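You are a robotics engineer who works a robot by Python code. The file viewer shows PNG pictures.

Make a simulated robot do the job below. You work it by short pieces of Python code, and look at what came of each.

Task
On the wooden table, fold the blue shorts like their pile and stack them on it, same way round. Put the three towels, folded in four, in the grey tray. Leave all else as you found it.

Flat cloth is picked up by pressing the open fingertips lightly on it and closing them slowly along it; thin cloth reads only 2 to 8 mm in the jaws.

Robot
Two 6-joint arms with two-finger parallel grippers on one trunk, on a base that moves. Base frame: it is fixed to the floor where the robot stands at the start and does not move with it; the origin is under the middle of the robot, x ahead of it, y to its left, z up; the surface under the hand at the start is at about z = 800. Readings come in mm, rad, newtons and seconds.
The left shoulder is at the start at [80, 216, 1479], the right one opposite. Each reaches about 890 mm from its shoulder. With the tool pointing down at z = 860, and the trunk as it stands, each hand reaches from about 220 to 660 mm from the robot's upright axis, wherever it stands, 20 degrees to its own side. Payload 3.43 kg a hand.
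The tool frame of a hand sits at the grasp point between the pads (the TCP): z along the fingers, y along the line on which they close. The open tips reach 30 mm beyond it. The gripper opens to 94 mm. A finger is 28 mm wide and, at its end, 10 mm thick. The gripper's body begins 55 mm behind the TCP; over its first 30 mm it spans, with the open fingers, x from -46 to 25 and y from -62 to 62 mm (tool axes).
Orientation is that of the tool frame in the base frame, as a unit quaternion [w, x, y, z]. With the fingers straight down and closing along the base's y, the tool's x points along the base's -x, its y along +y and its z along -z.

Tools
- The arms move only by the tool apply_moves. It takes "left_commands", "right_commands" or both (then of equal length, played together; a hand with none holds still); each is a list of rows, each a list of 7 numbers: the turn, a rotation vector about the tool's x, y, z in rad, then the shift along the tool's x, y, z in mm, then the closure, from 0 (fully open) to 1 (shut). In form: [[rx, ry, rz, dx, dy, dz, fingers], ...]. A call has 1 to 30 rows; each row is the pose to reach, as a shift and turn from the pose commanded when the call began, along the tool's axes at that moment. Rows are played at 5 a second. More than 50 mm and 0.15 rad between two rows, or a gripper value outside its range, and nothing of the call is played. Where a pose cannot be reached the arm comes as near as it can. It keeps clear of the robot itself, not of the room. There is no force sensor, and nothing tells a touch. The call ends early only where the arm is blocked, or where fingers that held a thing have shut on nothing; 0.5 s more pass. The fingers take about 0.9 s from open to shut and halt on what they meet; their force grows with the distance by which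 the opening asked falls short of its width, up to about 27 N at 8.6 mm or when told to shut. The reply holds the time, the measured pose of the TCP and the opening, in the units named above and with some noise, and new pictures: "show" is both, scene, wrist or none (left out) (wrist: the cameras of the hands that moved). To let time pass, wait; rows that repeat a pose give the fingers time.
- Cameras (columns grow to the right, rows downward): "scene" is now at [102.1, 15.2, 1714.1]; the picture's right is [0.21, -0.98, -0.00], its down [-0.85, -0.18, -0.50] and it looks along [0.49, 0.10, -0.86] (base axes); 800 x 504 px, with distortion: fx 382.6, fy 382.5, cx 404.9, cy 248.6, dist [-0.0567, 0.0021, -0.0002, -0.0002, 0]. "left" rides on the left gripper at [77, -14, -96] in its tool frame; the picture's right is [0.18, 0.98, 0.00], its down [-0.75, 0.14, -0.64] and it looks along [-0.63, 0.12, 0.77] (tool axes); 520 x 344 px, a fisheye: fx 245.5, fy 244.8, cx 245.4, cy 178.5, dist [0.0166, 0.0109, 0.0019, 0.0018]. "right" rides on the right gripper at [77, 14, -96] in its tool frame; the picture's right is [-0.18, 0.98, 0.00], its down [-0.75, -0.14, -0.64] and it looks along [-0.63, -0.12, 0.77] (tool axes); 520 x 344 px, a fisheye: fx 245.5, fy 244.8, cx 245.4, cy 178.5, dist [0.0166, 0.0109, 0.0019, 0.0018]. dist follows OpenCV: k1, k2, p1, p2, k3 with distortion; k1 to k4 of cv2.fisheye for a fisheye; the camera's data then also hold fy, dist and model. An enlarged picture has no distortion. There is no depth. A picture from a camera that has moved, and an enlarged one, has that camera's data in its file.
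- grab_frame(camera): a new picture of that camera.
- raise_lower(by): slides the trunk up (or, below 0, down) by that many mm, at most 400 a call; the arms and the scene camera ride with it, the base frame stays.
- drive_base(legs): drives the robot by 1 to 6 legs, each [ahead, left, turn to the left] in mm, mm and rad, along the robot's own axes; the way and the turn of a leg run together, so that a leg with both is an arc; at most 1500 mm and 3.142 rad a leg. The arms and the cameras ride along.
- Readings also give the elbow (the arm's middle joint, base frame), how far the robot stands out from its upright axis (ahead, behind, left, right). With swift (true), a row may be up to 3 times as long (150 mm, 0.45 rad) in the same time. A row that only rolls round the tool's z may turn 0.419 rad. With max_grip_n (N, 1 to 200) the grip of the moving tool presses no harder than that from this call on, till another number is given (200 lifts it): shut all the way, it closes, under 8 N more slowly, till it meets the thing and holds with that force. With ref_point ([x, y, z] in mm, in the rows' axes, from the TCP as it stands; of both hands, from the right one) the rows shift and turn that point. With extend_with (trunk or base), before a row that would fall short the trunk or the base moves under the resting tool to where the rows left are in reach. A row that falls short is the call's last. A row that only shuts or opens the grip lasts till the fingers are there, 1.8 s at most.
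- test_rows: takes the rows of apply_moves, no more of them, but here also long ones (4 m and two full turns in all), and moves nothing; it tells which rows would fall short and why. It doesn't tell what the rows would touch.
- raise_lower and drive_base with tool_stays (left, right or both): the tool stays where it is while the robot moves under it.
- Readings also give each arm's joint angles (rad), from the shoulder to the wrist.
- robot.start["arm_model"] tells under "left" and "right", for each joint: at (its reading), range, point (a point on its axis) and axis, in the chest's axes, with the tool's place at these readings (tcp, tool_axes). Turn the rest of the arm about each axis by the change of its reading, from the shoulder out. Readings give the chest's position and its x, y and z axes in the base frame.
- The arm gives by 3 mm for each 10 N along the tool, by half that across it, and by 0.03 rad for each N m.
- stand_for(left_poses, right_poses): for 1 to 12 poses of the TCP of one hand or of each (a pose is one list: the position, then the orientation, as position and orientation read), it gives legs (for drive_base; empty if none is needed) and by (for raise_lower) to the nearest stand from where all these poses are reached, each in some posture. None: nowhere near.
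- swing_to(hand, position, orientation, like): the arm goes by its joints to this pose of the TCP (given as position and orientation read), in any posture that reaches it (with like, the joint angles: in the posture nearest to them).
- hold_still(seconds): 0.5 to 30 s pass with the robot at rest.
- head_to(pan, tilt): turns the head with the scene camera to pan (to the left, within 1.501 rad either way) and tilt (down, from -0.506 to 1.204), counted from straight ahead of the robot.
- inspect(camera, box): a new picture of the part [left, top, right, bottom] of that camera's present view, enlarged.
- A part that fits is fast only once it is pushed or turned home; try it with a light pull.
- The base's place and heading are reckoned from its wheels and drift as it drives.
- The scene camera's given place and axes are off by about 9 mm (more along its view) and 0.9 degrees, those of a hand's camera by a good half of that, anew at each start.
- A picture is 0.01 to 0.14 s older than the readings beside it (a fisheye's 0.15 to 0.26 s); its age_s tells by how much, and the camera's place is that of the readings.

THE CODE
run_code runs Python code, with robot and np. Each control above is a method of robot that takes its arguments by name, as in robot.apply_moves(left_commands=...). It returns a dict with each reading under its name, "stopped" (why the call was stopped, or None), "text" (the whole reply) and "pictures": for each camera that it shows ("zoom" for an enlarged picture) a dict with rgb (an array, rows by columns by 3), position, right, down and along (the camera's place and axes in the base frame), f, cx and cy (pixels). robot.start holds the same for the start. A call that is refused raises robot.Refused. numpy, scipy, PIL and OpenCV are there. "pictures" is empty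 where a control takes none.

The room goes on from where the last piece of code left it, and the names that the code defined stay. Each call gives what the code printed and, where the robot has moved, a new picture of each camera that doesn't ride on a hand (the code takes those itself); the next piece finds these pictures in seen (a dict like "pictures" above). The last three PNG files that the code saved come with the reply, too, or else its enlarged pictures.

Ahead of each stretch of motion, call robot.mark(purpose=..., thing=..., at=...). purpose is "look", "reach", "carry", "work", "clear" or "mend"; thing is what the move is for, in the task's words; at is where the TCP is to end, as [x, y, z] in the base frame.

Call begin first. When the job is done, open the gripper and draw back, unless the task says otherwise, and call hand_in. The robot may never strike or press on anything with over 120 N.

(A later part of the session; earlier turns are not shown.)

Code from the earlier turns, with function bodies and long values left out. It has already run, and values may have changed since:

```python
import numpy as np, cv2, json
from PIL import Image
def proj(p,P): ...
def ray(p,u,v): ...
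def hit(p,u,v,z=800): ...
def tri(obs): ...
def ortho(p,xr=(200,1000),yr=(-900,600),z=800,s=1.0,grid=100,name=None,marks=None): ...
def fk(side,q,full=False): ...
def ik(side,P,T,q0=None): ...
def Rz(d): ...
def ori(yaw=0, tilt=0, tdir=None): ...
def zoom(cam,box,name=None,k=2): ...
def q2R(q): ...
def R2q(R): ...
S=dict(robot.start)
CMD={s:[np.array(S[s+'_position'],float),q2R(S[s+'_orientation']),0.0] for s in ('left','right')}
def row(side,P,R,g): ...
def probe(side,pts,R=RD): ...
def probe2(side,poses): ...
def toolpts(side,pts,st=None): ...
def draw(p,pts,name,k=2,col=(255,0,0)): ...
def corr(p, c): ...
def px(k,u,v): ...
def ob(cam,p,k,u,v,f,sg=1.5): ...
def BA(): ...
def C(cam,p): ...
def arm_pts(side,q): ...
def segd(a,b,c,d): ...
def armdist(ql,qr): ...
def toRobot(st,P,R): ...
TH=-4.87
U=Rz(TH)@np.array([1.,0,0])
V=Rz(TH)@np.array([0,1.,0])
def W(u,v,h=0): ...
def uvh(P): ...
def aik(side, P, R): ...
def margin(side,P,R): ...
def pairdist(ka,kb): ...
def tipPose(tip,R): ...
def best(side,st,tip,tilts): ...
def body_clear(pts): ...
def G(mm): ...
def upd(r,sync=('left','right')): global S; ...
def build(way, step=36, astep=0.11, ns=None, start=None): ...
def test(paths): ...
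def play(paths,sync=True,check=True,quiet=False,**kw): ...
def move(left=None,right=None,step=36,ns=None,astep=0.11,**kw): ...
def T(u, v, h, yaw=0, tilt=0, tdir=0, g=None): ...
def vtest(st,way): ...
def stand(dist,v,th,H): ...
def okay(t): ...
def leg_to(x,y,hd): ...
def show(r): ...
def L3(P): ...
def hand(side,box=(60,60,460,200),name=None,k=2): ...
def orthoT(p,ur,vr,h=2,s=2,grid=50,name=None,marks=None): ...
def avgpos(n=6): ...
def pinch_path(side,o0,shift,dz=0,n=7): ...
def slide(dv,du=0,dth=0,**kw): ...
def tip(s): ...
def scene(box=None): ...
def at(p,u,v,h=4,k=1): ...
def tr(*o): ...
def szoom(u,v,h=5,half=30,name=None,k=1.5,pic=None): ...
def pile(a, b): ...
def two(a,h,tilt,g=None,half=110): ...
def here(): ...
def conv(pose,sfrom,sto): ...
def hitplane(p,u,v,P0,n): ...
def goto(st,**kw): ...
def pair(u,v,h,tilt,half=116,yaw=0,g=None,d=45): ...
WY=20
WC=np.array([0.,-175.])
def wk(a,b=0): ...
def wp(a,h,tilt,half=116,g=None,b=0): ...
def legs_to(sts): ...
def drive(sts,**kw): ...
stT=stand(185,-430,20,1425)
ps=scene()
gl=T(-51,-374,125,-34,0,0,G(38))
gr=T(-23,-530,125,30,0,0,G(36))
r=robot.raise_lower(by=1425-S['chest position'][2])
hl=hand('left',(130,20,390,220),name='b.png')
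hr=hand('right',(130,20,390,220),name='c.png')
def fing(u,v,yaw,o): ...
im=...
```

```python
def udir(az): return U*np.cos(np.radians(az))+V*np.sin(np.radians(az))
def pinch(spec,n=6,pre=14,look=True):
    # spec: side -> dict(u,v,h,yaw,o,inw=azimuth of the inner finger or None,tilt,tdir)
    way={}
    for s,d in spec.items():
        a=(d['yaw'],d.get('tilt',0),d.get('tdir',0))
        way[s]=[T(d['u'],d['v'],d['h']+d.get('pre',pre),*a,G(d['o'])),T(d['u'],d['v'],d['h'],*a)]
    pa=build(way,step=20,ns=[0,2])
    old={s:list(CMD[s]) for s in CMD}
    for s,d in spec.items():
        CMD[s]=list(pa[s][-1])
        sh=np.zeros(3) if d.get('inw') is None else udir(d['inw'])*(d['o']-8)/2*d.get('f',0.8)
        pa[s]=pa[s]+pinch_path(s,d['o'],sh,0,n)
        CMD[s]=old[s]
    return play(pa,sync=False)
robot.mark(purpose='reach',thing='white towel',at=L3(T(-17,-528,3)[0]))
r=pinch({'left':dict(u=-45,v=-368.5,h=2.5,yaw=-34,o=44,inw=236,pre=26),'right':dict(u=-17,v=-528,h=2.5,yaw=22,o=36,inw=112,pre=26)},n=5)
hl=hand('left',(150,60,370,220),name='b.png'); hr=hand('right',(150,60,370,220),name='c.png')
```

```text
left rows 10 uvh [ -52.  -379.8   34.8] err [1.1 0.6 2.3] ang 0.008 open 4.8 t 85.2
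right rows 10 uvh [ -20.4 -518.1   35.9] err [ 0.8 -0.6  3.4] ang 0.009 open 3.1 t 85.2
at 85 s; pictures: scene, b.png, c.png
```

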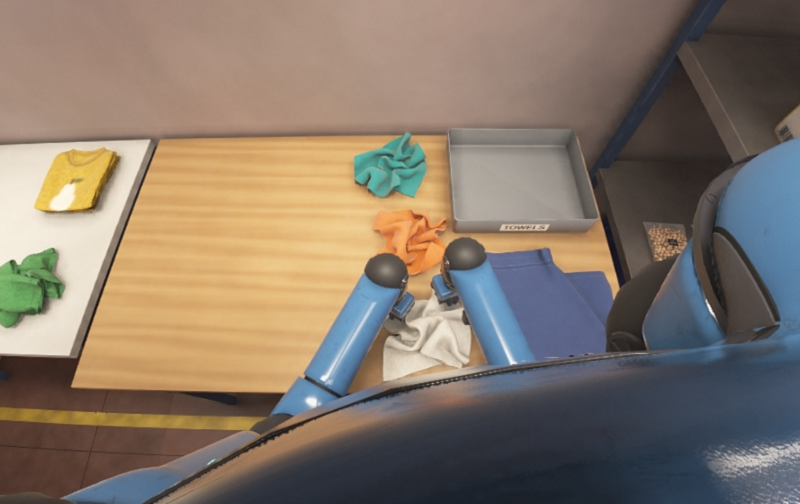

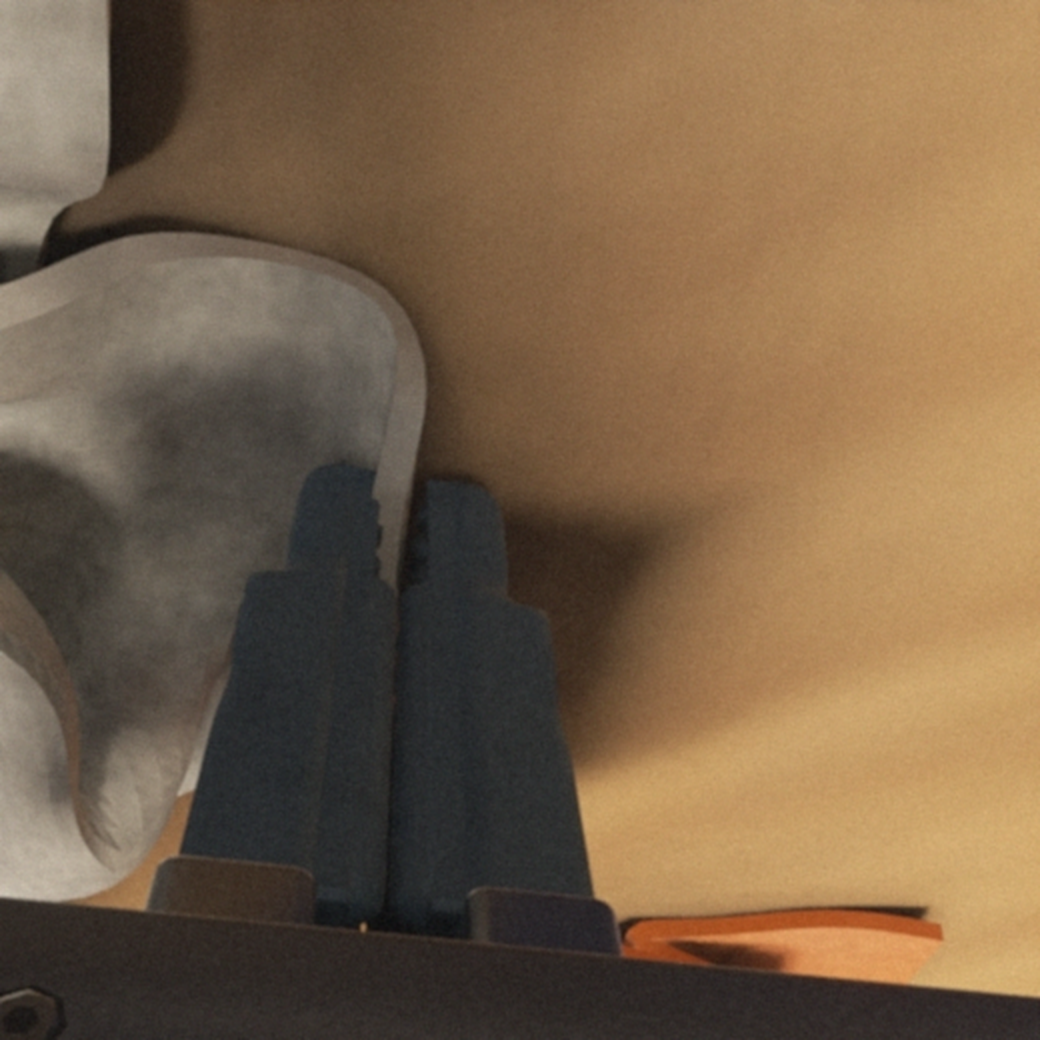

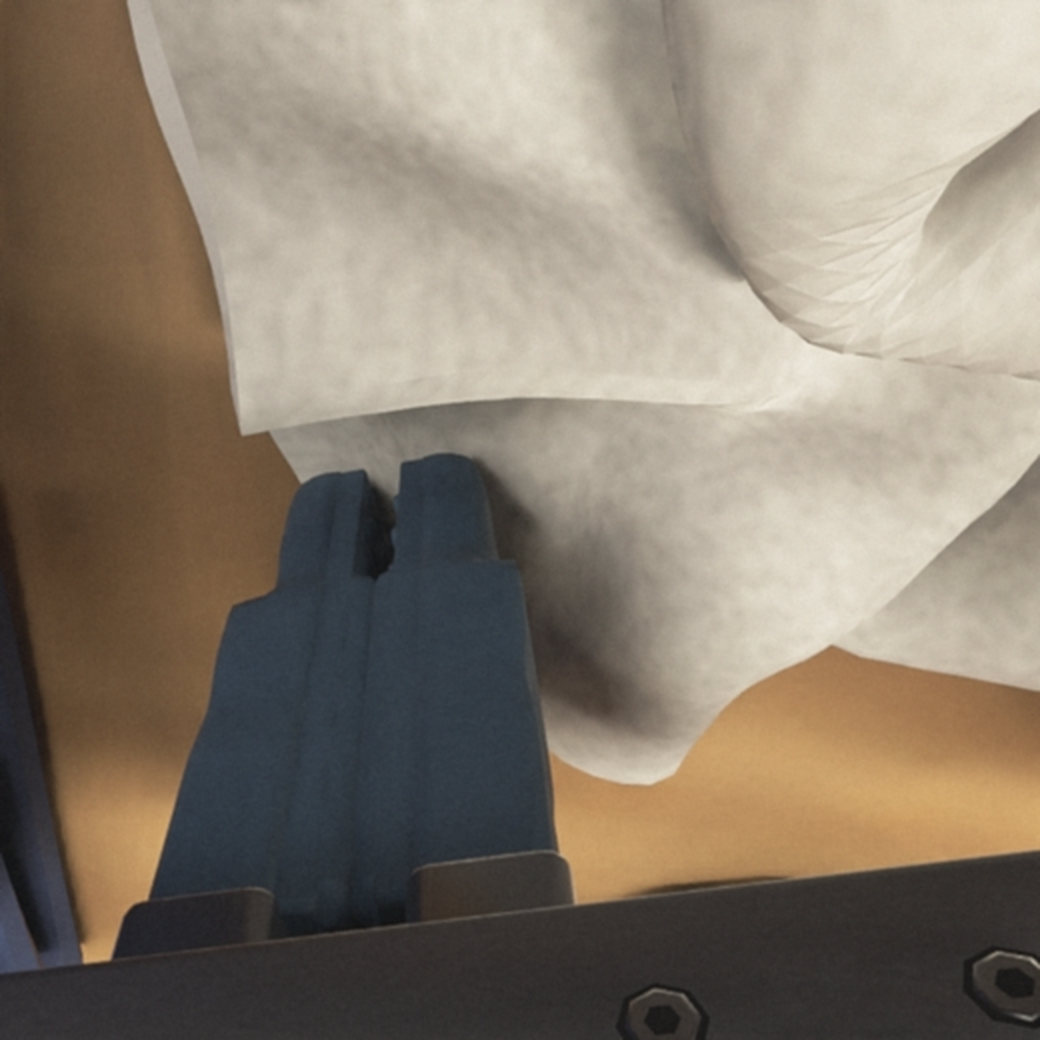

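```python
hr=hand('right',(195,110,275,190),name='c.png')
szoom(-20,-520,15,half=22,name='a.png')
```

```text
at 85 s; pictures: c.png, a.png
```

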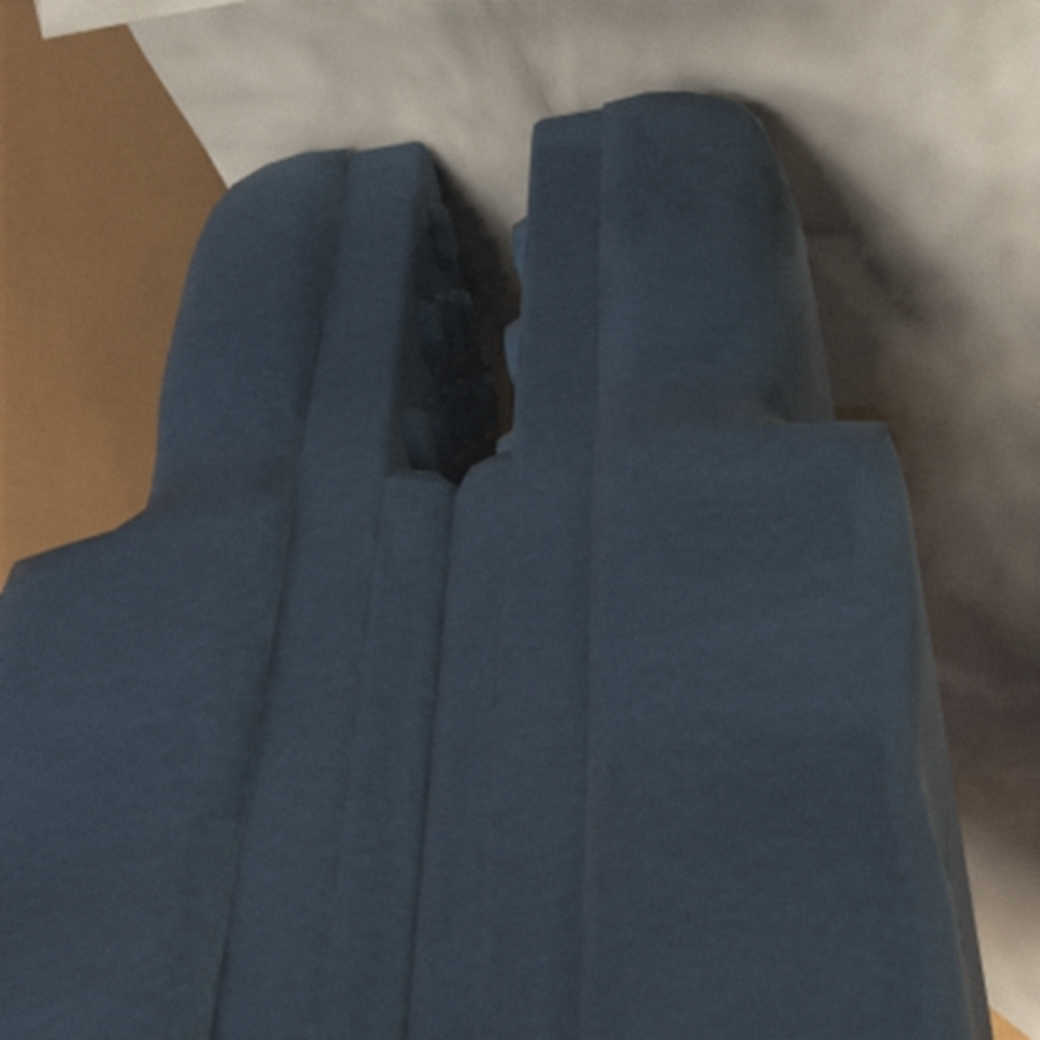

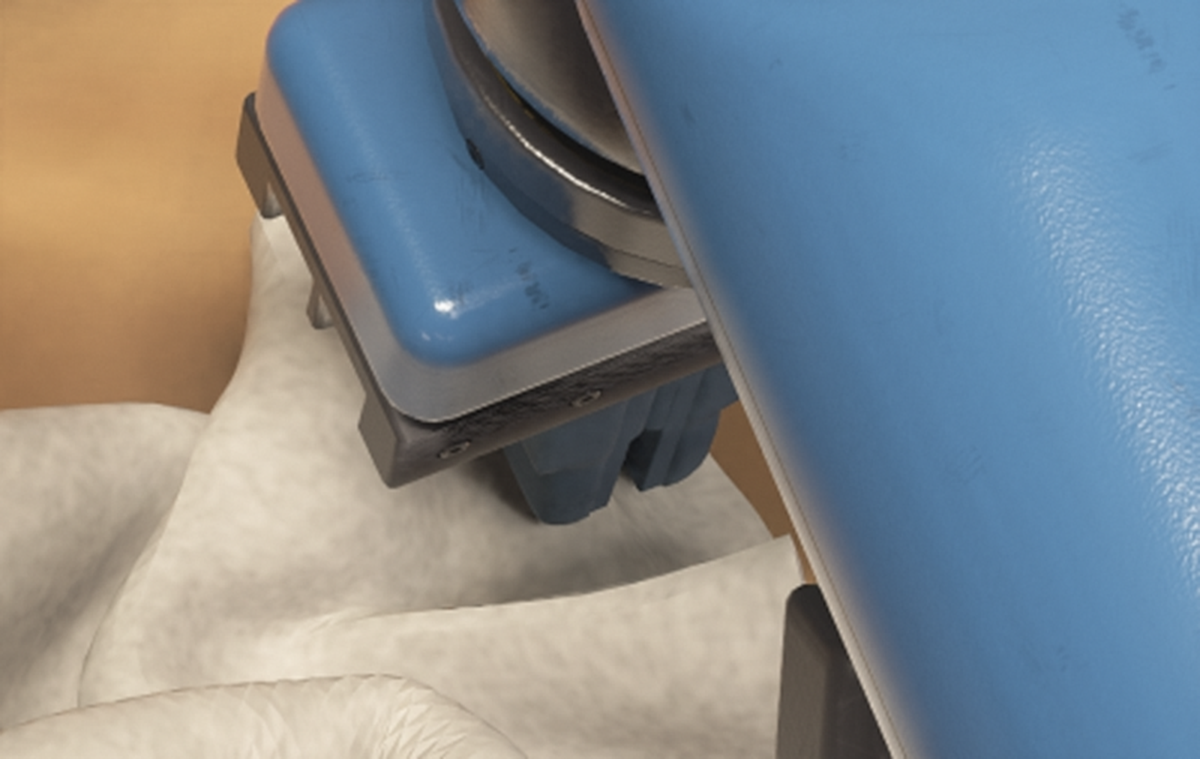

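```python
robot.mark(purpose='mend',thing='white towel',at=L3(T(-15,-510,40)[0]))
r=move(right=[T(-18,-516,18,22,0,0,G(14)),T(-15,-510,42,20,0,0,G(52))],step=20)
hr=hand('right',(130,20,390,220),name='c.png')
orthoT(hr,(-90,50),(-590,-430),h=6,s=5,grid=20,name='a.png')
szoom(-20,-500,15,half=25,name='b.png')
```

```text
right rows 3 uvh [ -15.  -509.9   72.5] err [0.  0.1 0.5] ang 0.005 open 52.1 t 86.3
at 86 s; pictures: scene, c.png, a.png, b.png
```

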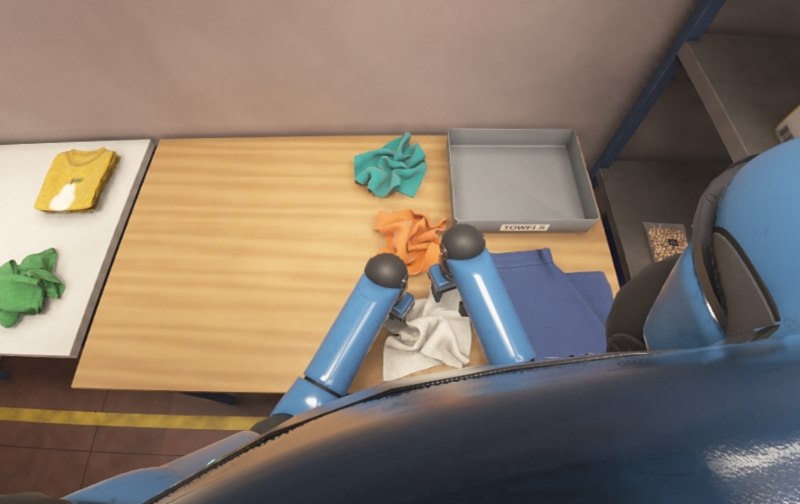

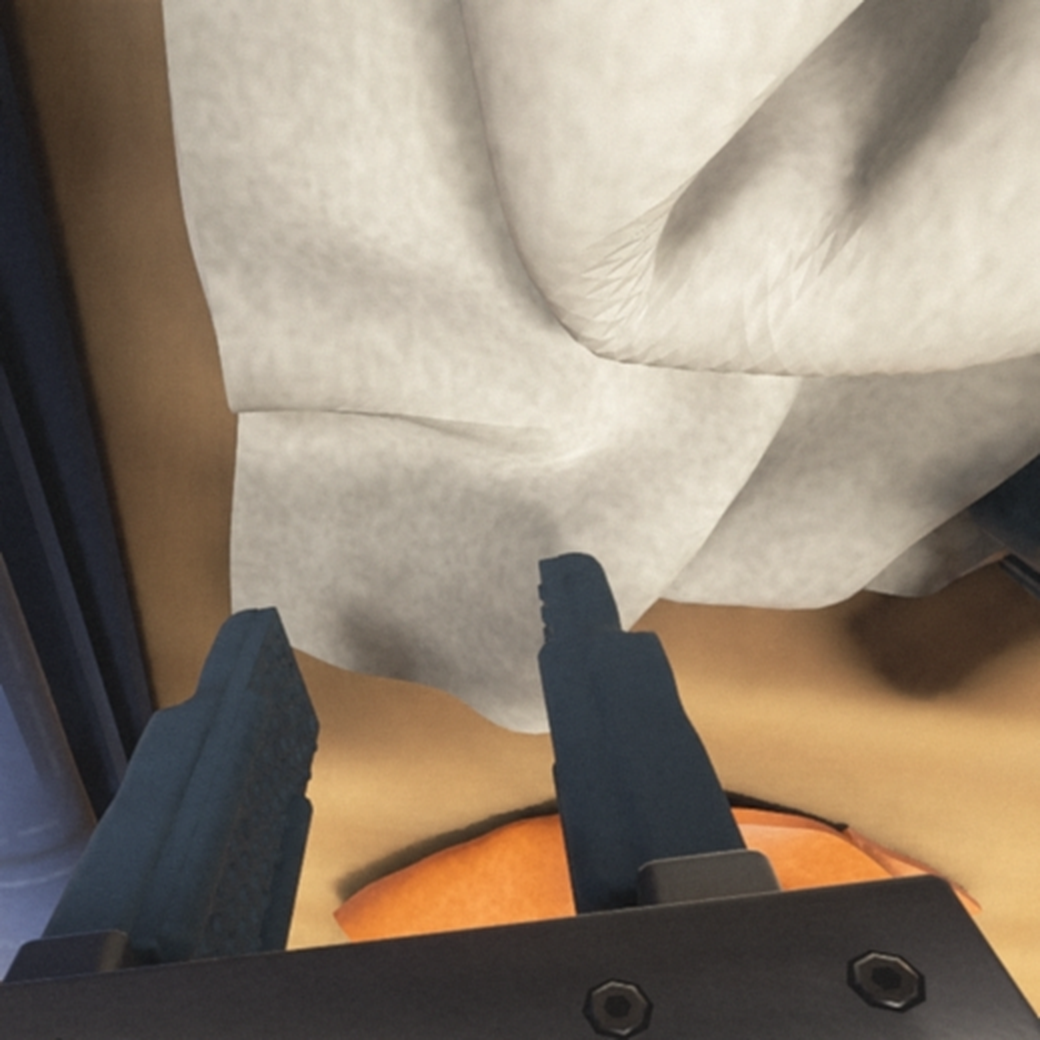

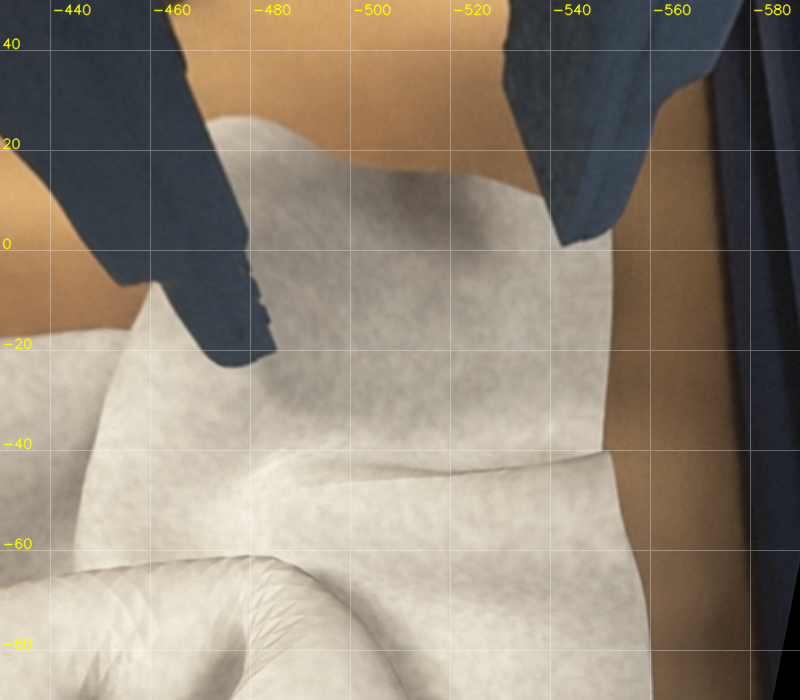

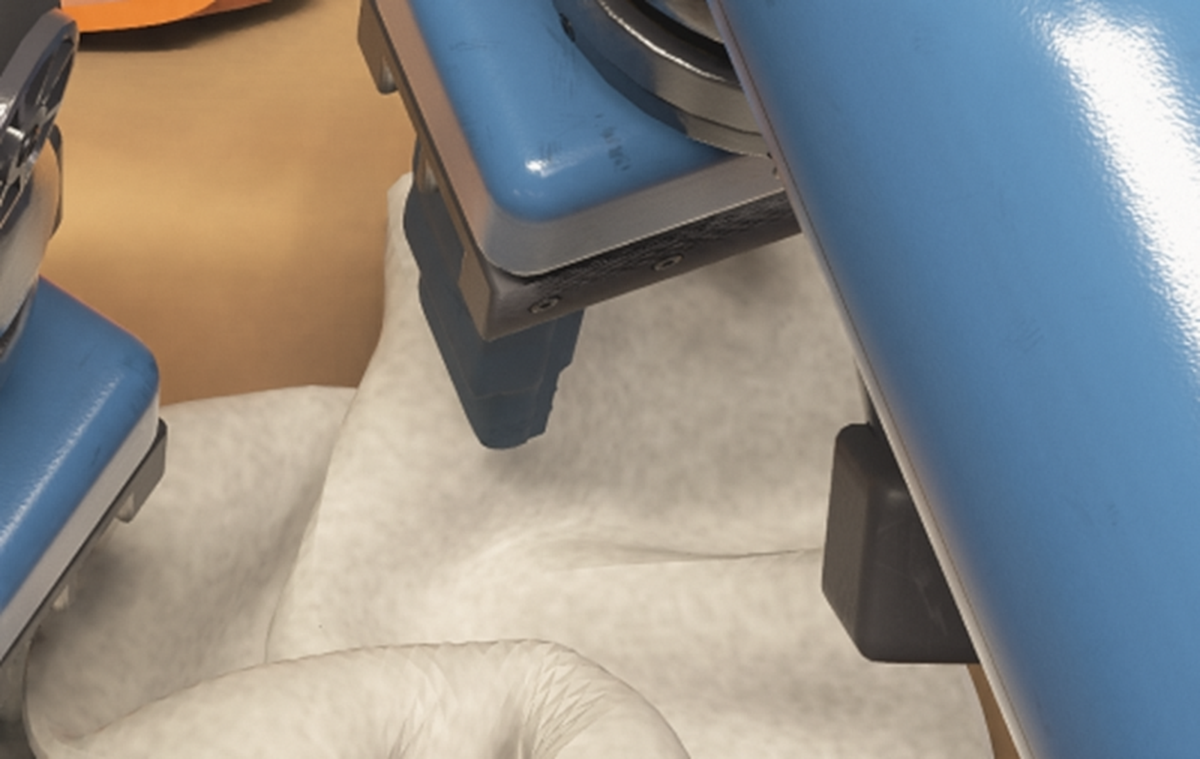

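```python
robot.mark(purpose='mend',thing='white towel',at=L3(T(-8.5,-524,3.5)[0]))
r=pinch({'right':dict(u=-8.5,v=-524,h=3.5,yaw=28,o=54,inw=118,f=0.4,pre=16)},n=8)
hr=hand('right',(150,60,370,220),name='c.png')
```

```text
right rows 13 uvh [ -11.8 -516.7   38.7] err [ 1.  -0.9  5.2] ang 0.006 open 6.9 t 89.5
at 90 s; pictures: scene, c.png
```

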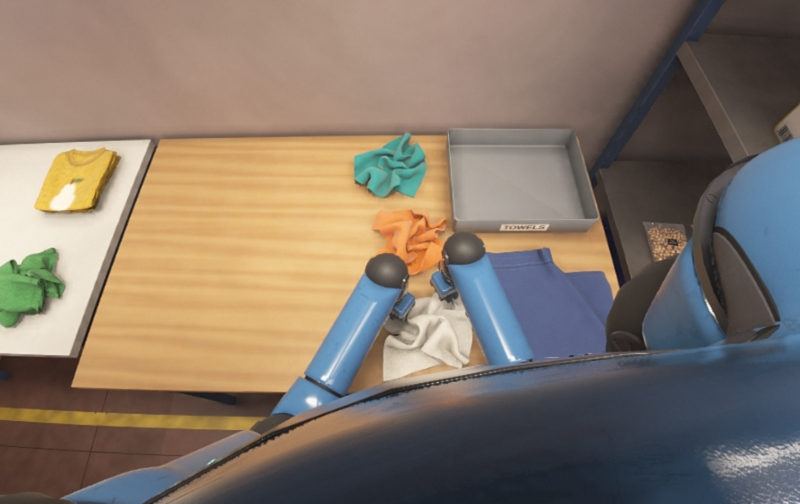

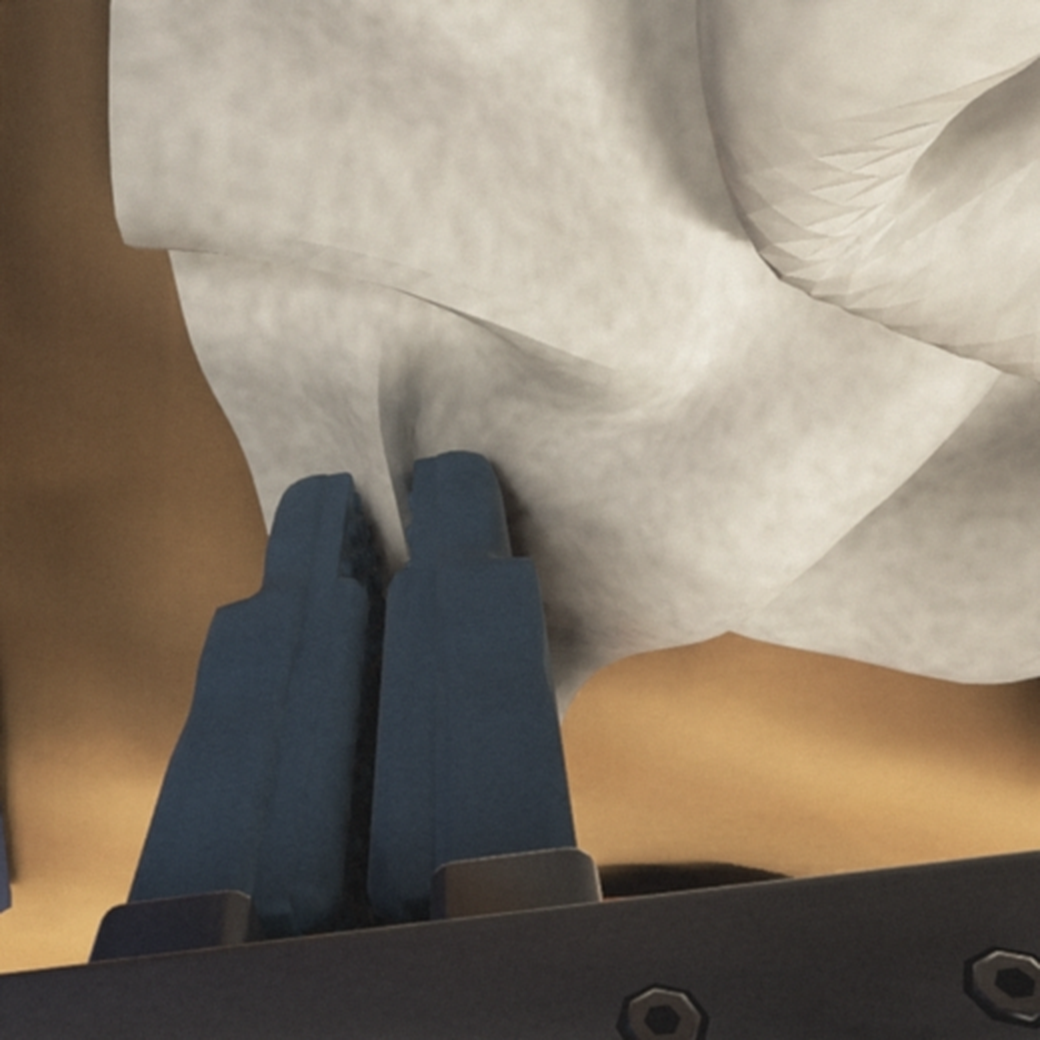

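```python
robot.mark(purpose='work',thing='white towel',at=L3(wp(95,320,45)[1][0]))
def pr2(u,v,h,tilt,half,yaw,dl=45,dr=35,g=None):
    c,s=np.cos(np.radians(yaw)),np.sin(np.radians(yaw))
    return T(u-half*s,v+half*c,h,yaw-dl,tilt,yaw,g),T(u+half*s,v-half*c,h,yaw+dr,tilt,yaw,g)
seq=[pr2(-35,-435,70,10,78,16,48,18),pr2(-20,-360,165,27,90,18,46,28),pr2(30,-265,265,40,98,20),pr2(*wk(95),320,45,102,20)]
r=move(left=[s[0] for s in seq],right=[s[1] for s in seq],step=32)
def sz(box,name,w=1400):
    z=scene(box); Image.fromarray(z['rgb']).resize((w,int(w*z['rgb'].shape[0]/z['rgb'].shape[1])),Image.LANCZOS).save(name); return z
zs=sz([150,130,420,320],'a.png')
hl=hand('left',(40,0,460,220),name='b.png'); hr=hand('right',(60,0,480,220),name='c.png')
```

```text
left rows 17 uvh [ 33.3 -54.3 341.1] err [-1.1 -0.3 -0.1] ang 0.005 open 3.1 t 93.4
right rows 17 uvh [ 104.8 -244.9  340. ] err [ 0.6  0.7 -1.2] ang 0.006 open 3.6 t 93.4
at 96 s; pictures: scene, a.png, b.png, c.png
```

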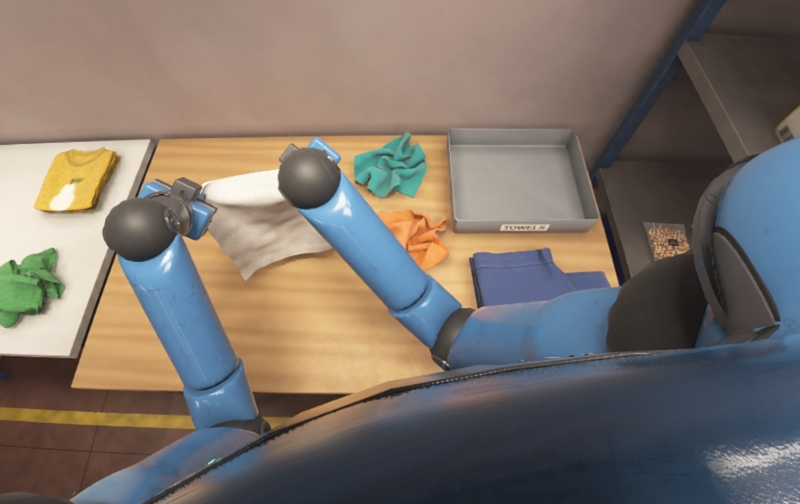

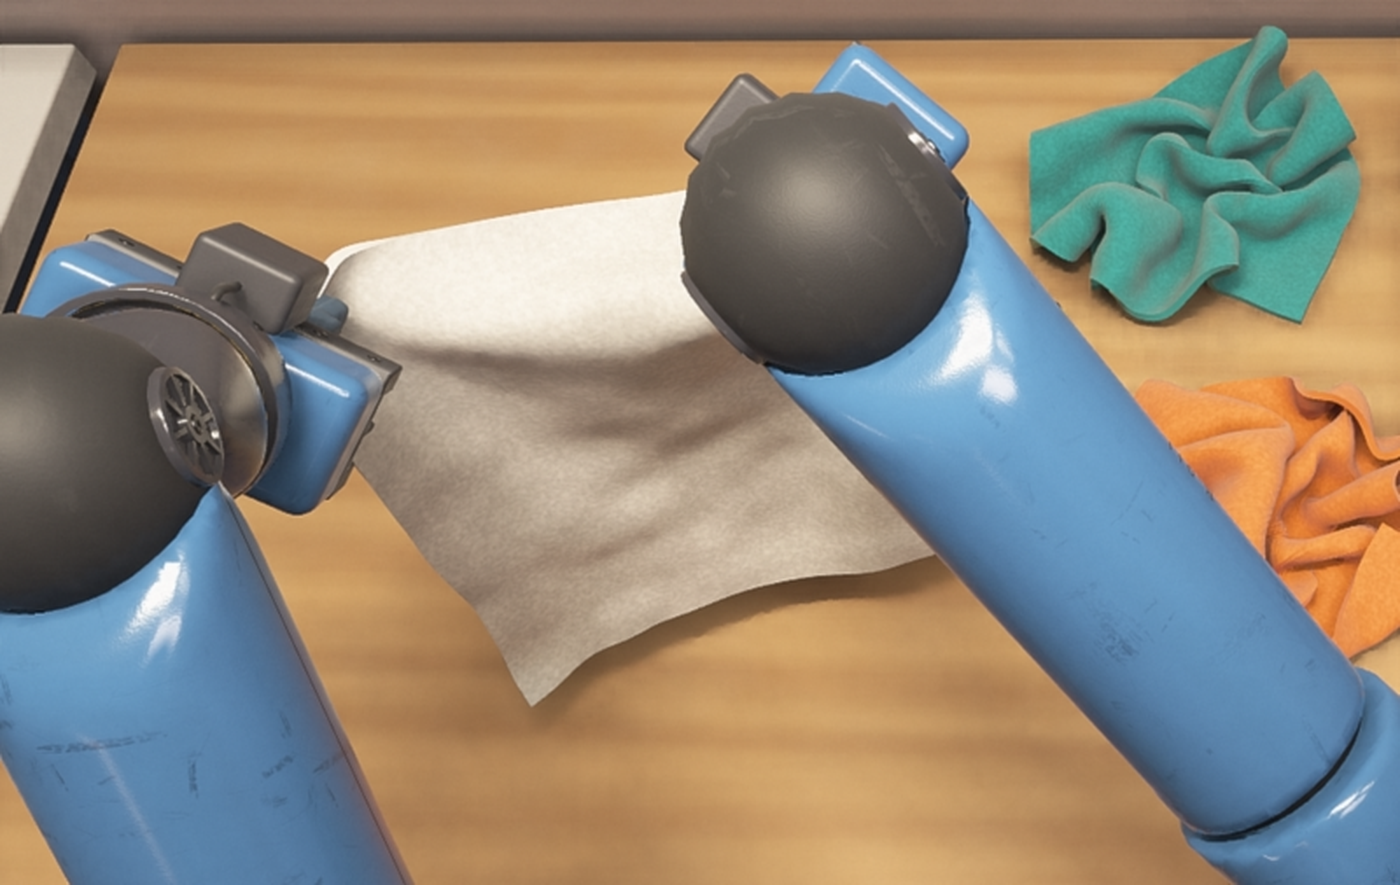

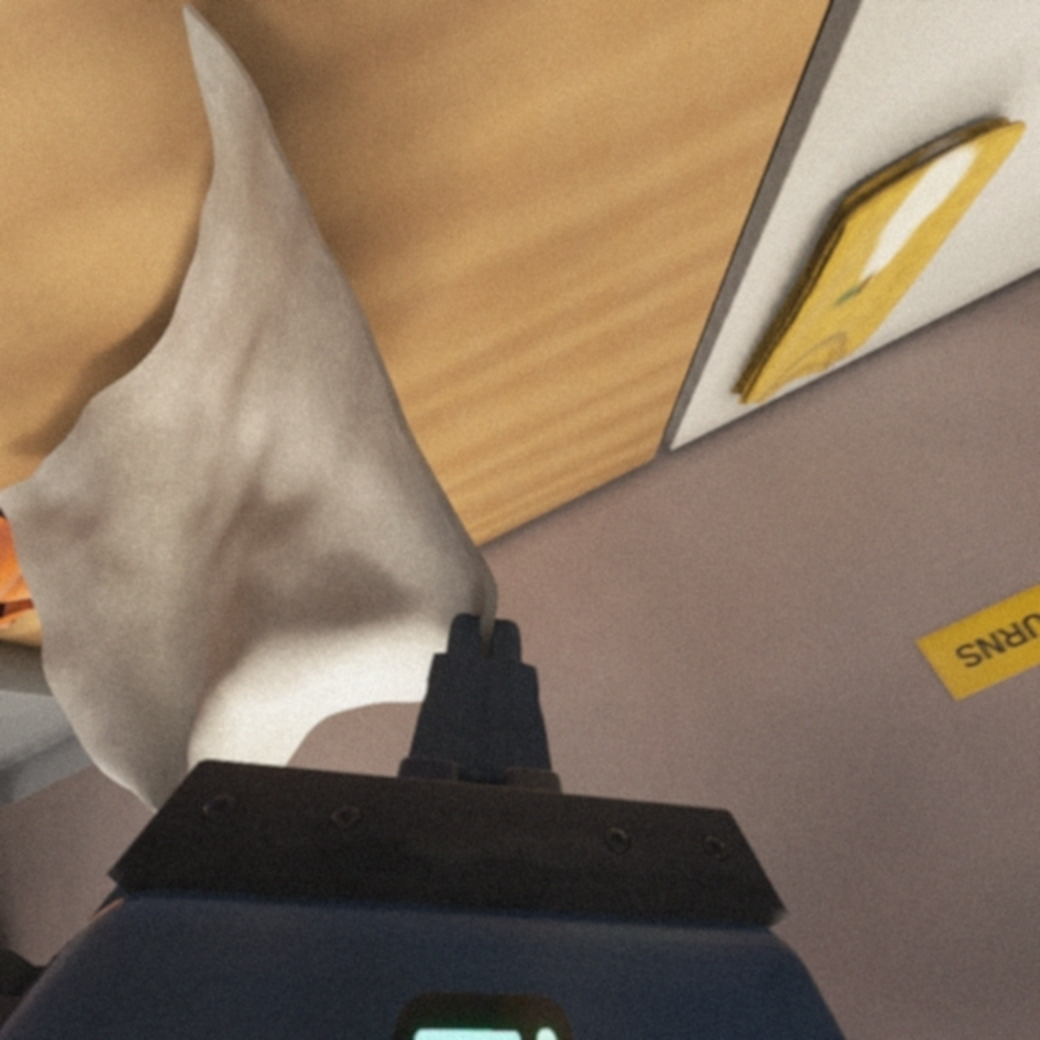

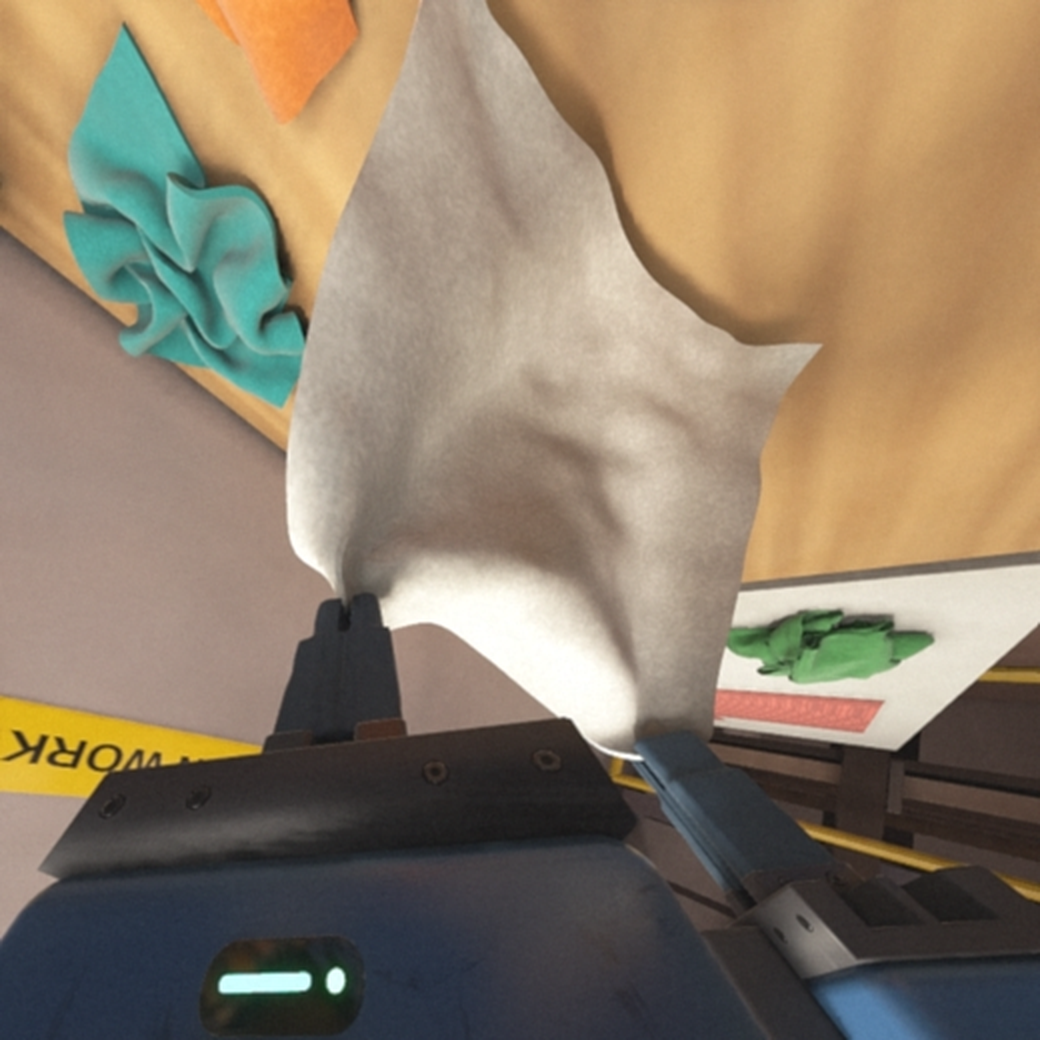

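```python
print('BL',tr((zs,1.75,532,707),(hl,2,188,8),(hr,2,822,345)))
hr2=hand('right',(0,0,520,4),name='a.png')
hand('right',(180,100,300,200),name='b.png'); hand('left',(190,100,310,200),name='c.png')
print(tip('left'),tip('right'))
```

```text
BL (array([  7.8, -44.2,  47.9]), array([3.6, 2.8, 4.5]))
[ 53.31091335 -47.10251481 319.90257288] [ 124.68059631 -237.79723902  318.71168183]
at 96 s; pictures: a.png, b.png, c.png
```

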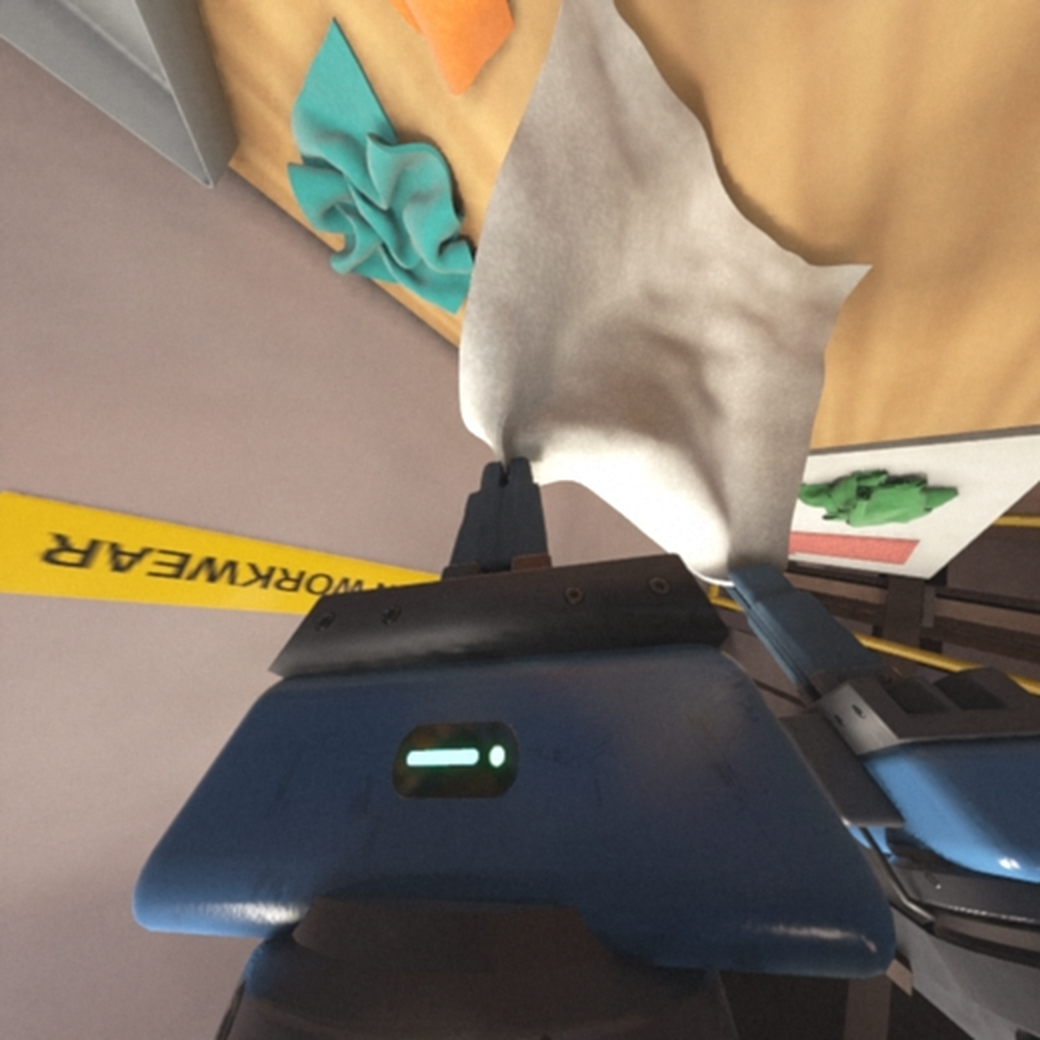

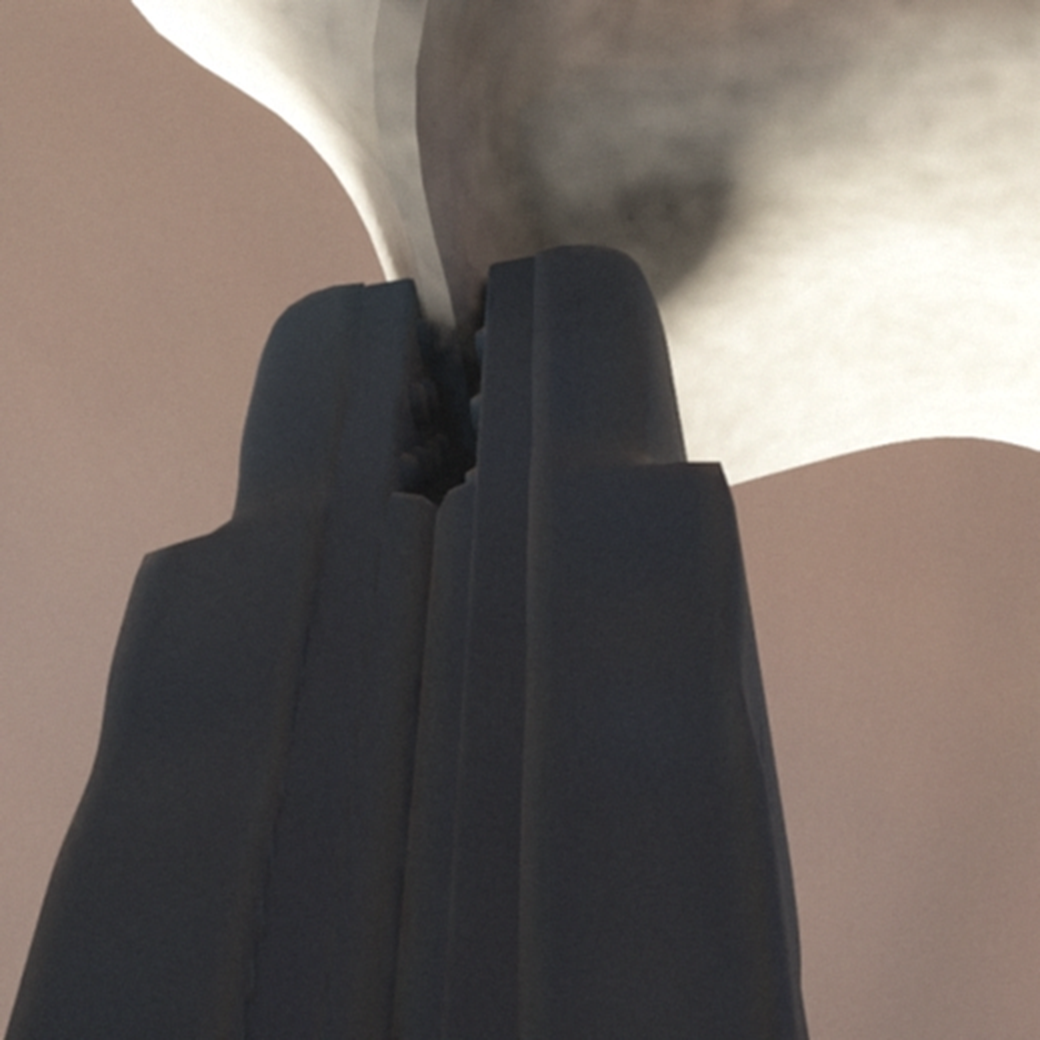

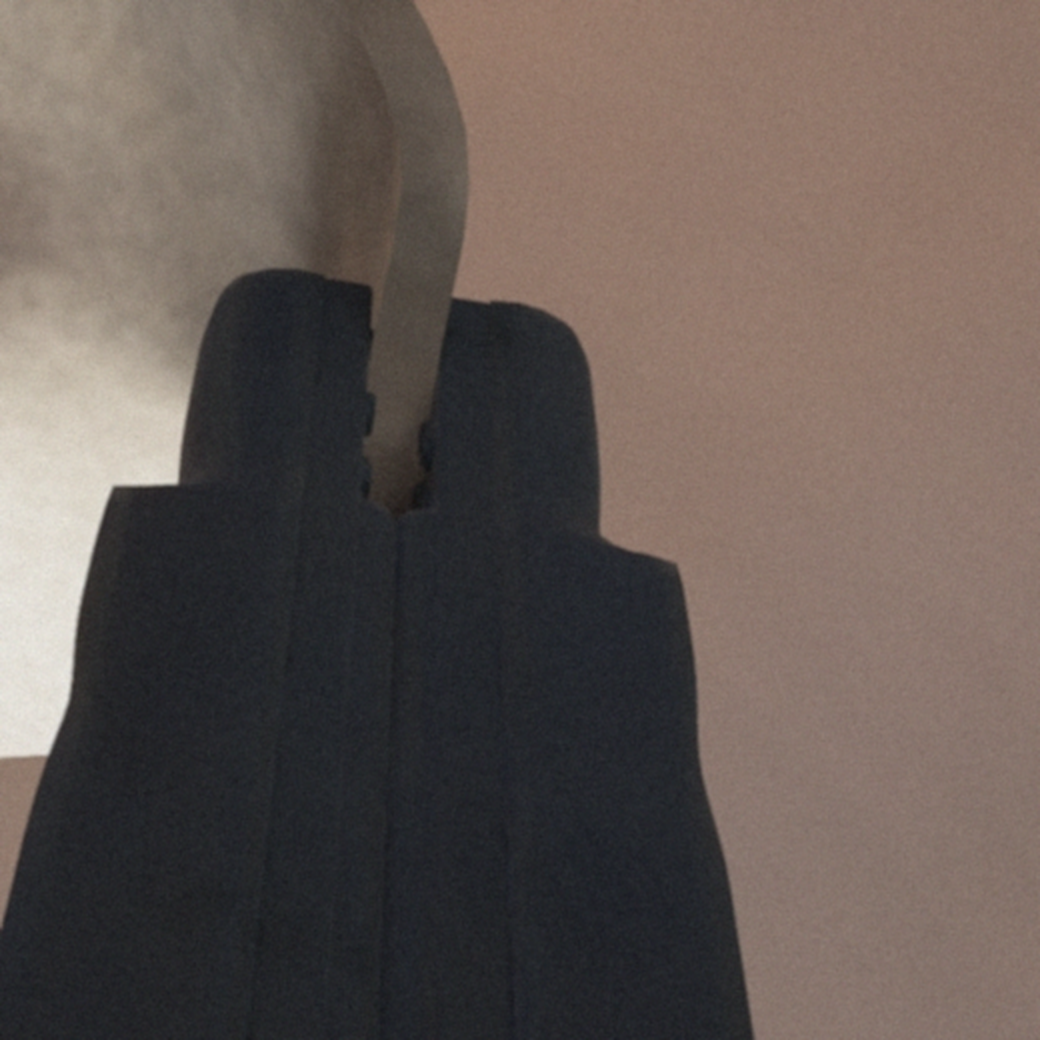

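```python
HF=109
def w2(a,h,tilt,g=None,b=0,half=None,dyaw=0): return pr2(*wk(a,b),h,tilt,half or HF,WY+dyaw,g=g)
seq=[w2(170,305,42),w2(135,268,40),w2(70,232,36),w2(0,180,30),w2(-65,125,22)]
r=move(left=[s[0] for s in seq],right=[s[1] for s in seq],step=26)
zs=sz([150,170,420,360],'a.png')
hl=hand('left',(0,0,520,220),name='b.png'); hr=hand('right',(0,0,520,220),name='c.png')
```

```text
left rows 16 uvh [-108.4  -99.6  152.1] err [ 0.4 -1.  -0.7] ang 0.006 open 2.9 t 99.5
right rows 16 uvh [ -34.2 -303.4  151.9] err [ 0.2  0.1 -0.9] ang 0.006 open 3.4 t 99.5
at 100 s; pictures: scene, a.png, b.png, c.png
```

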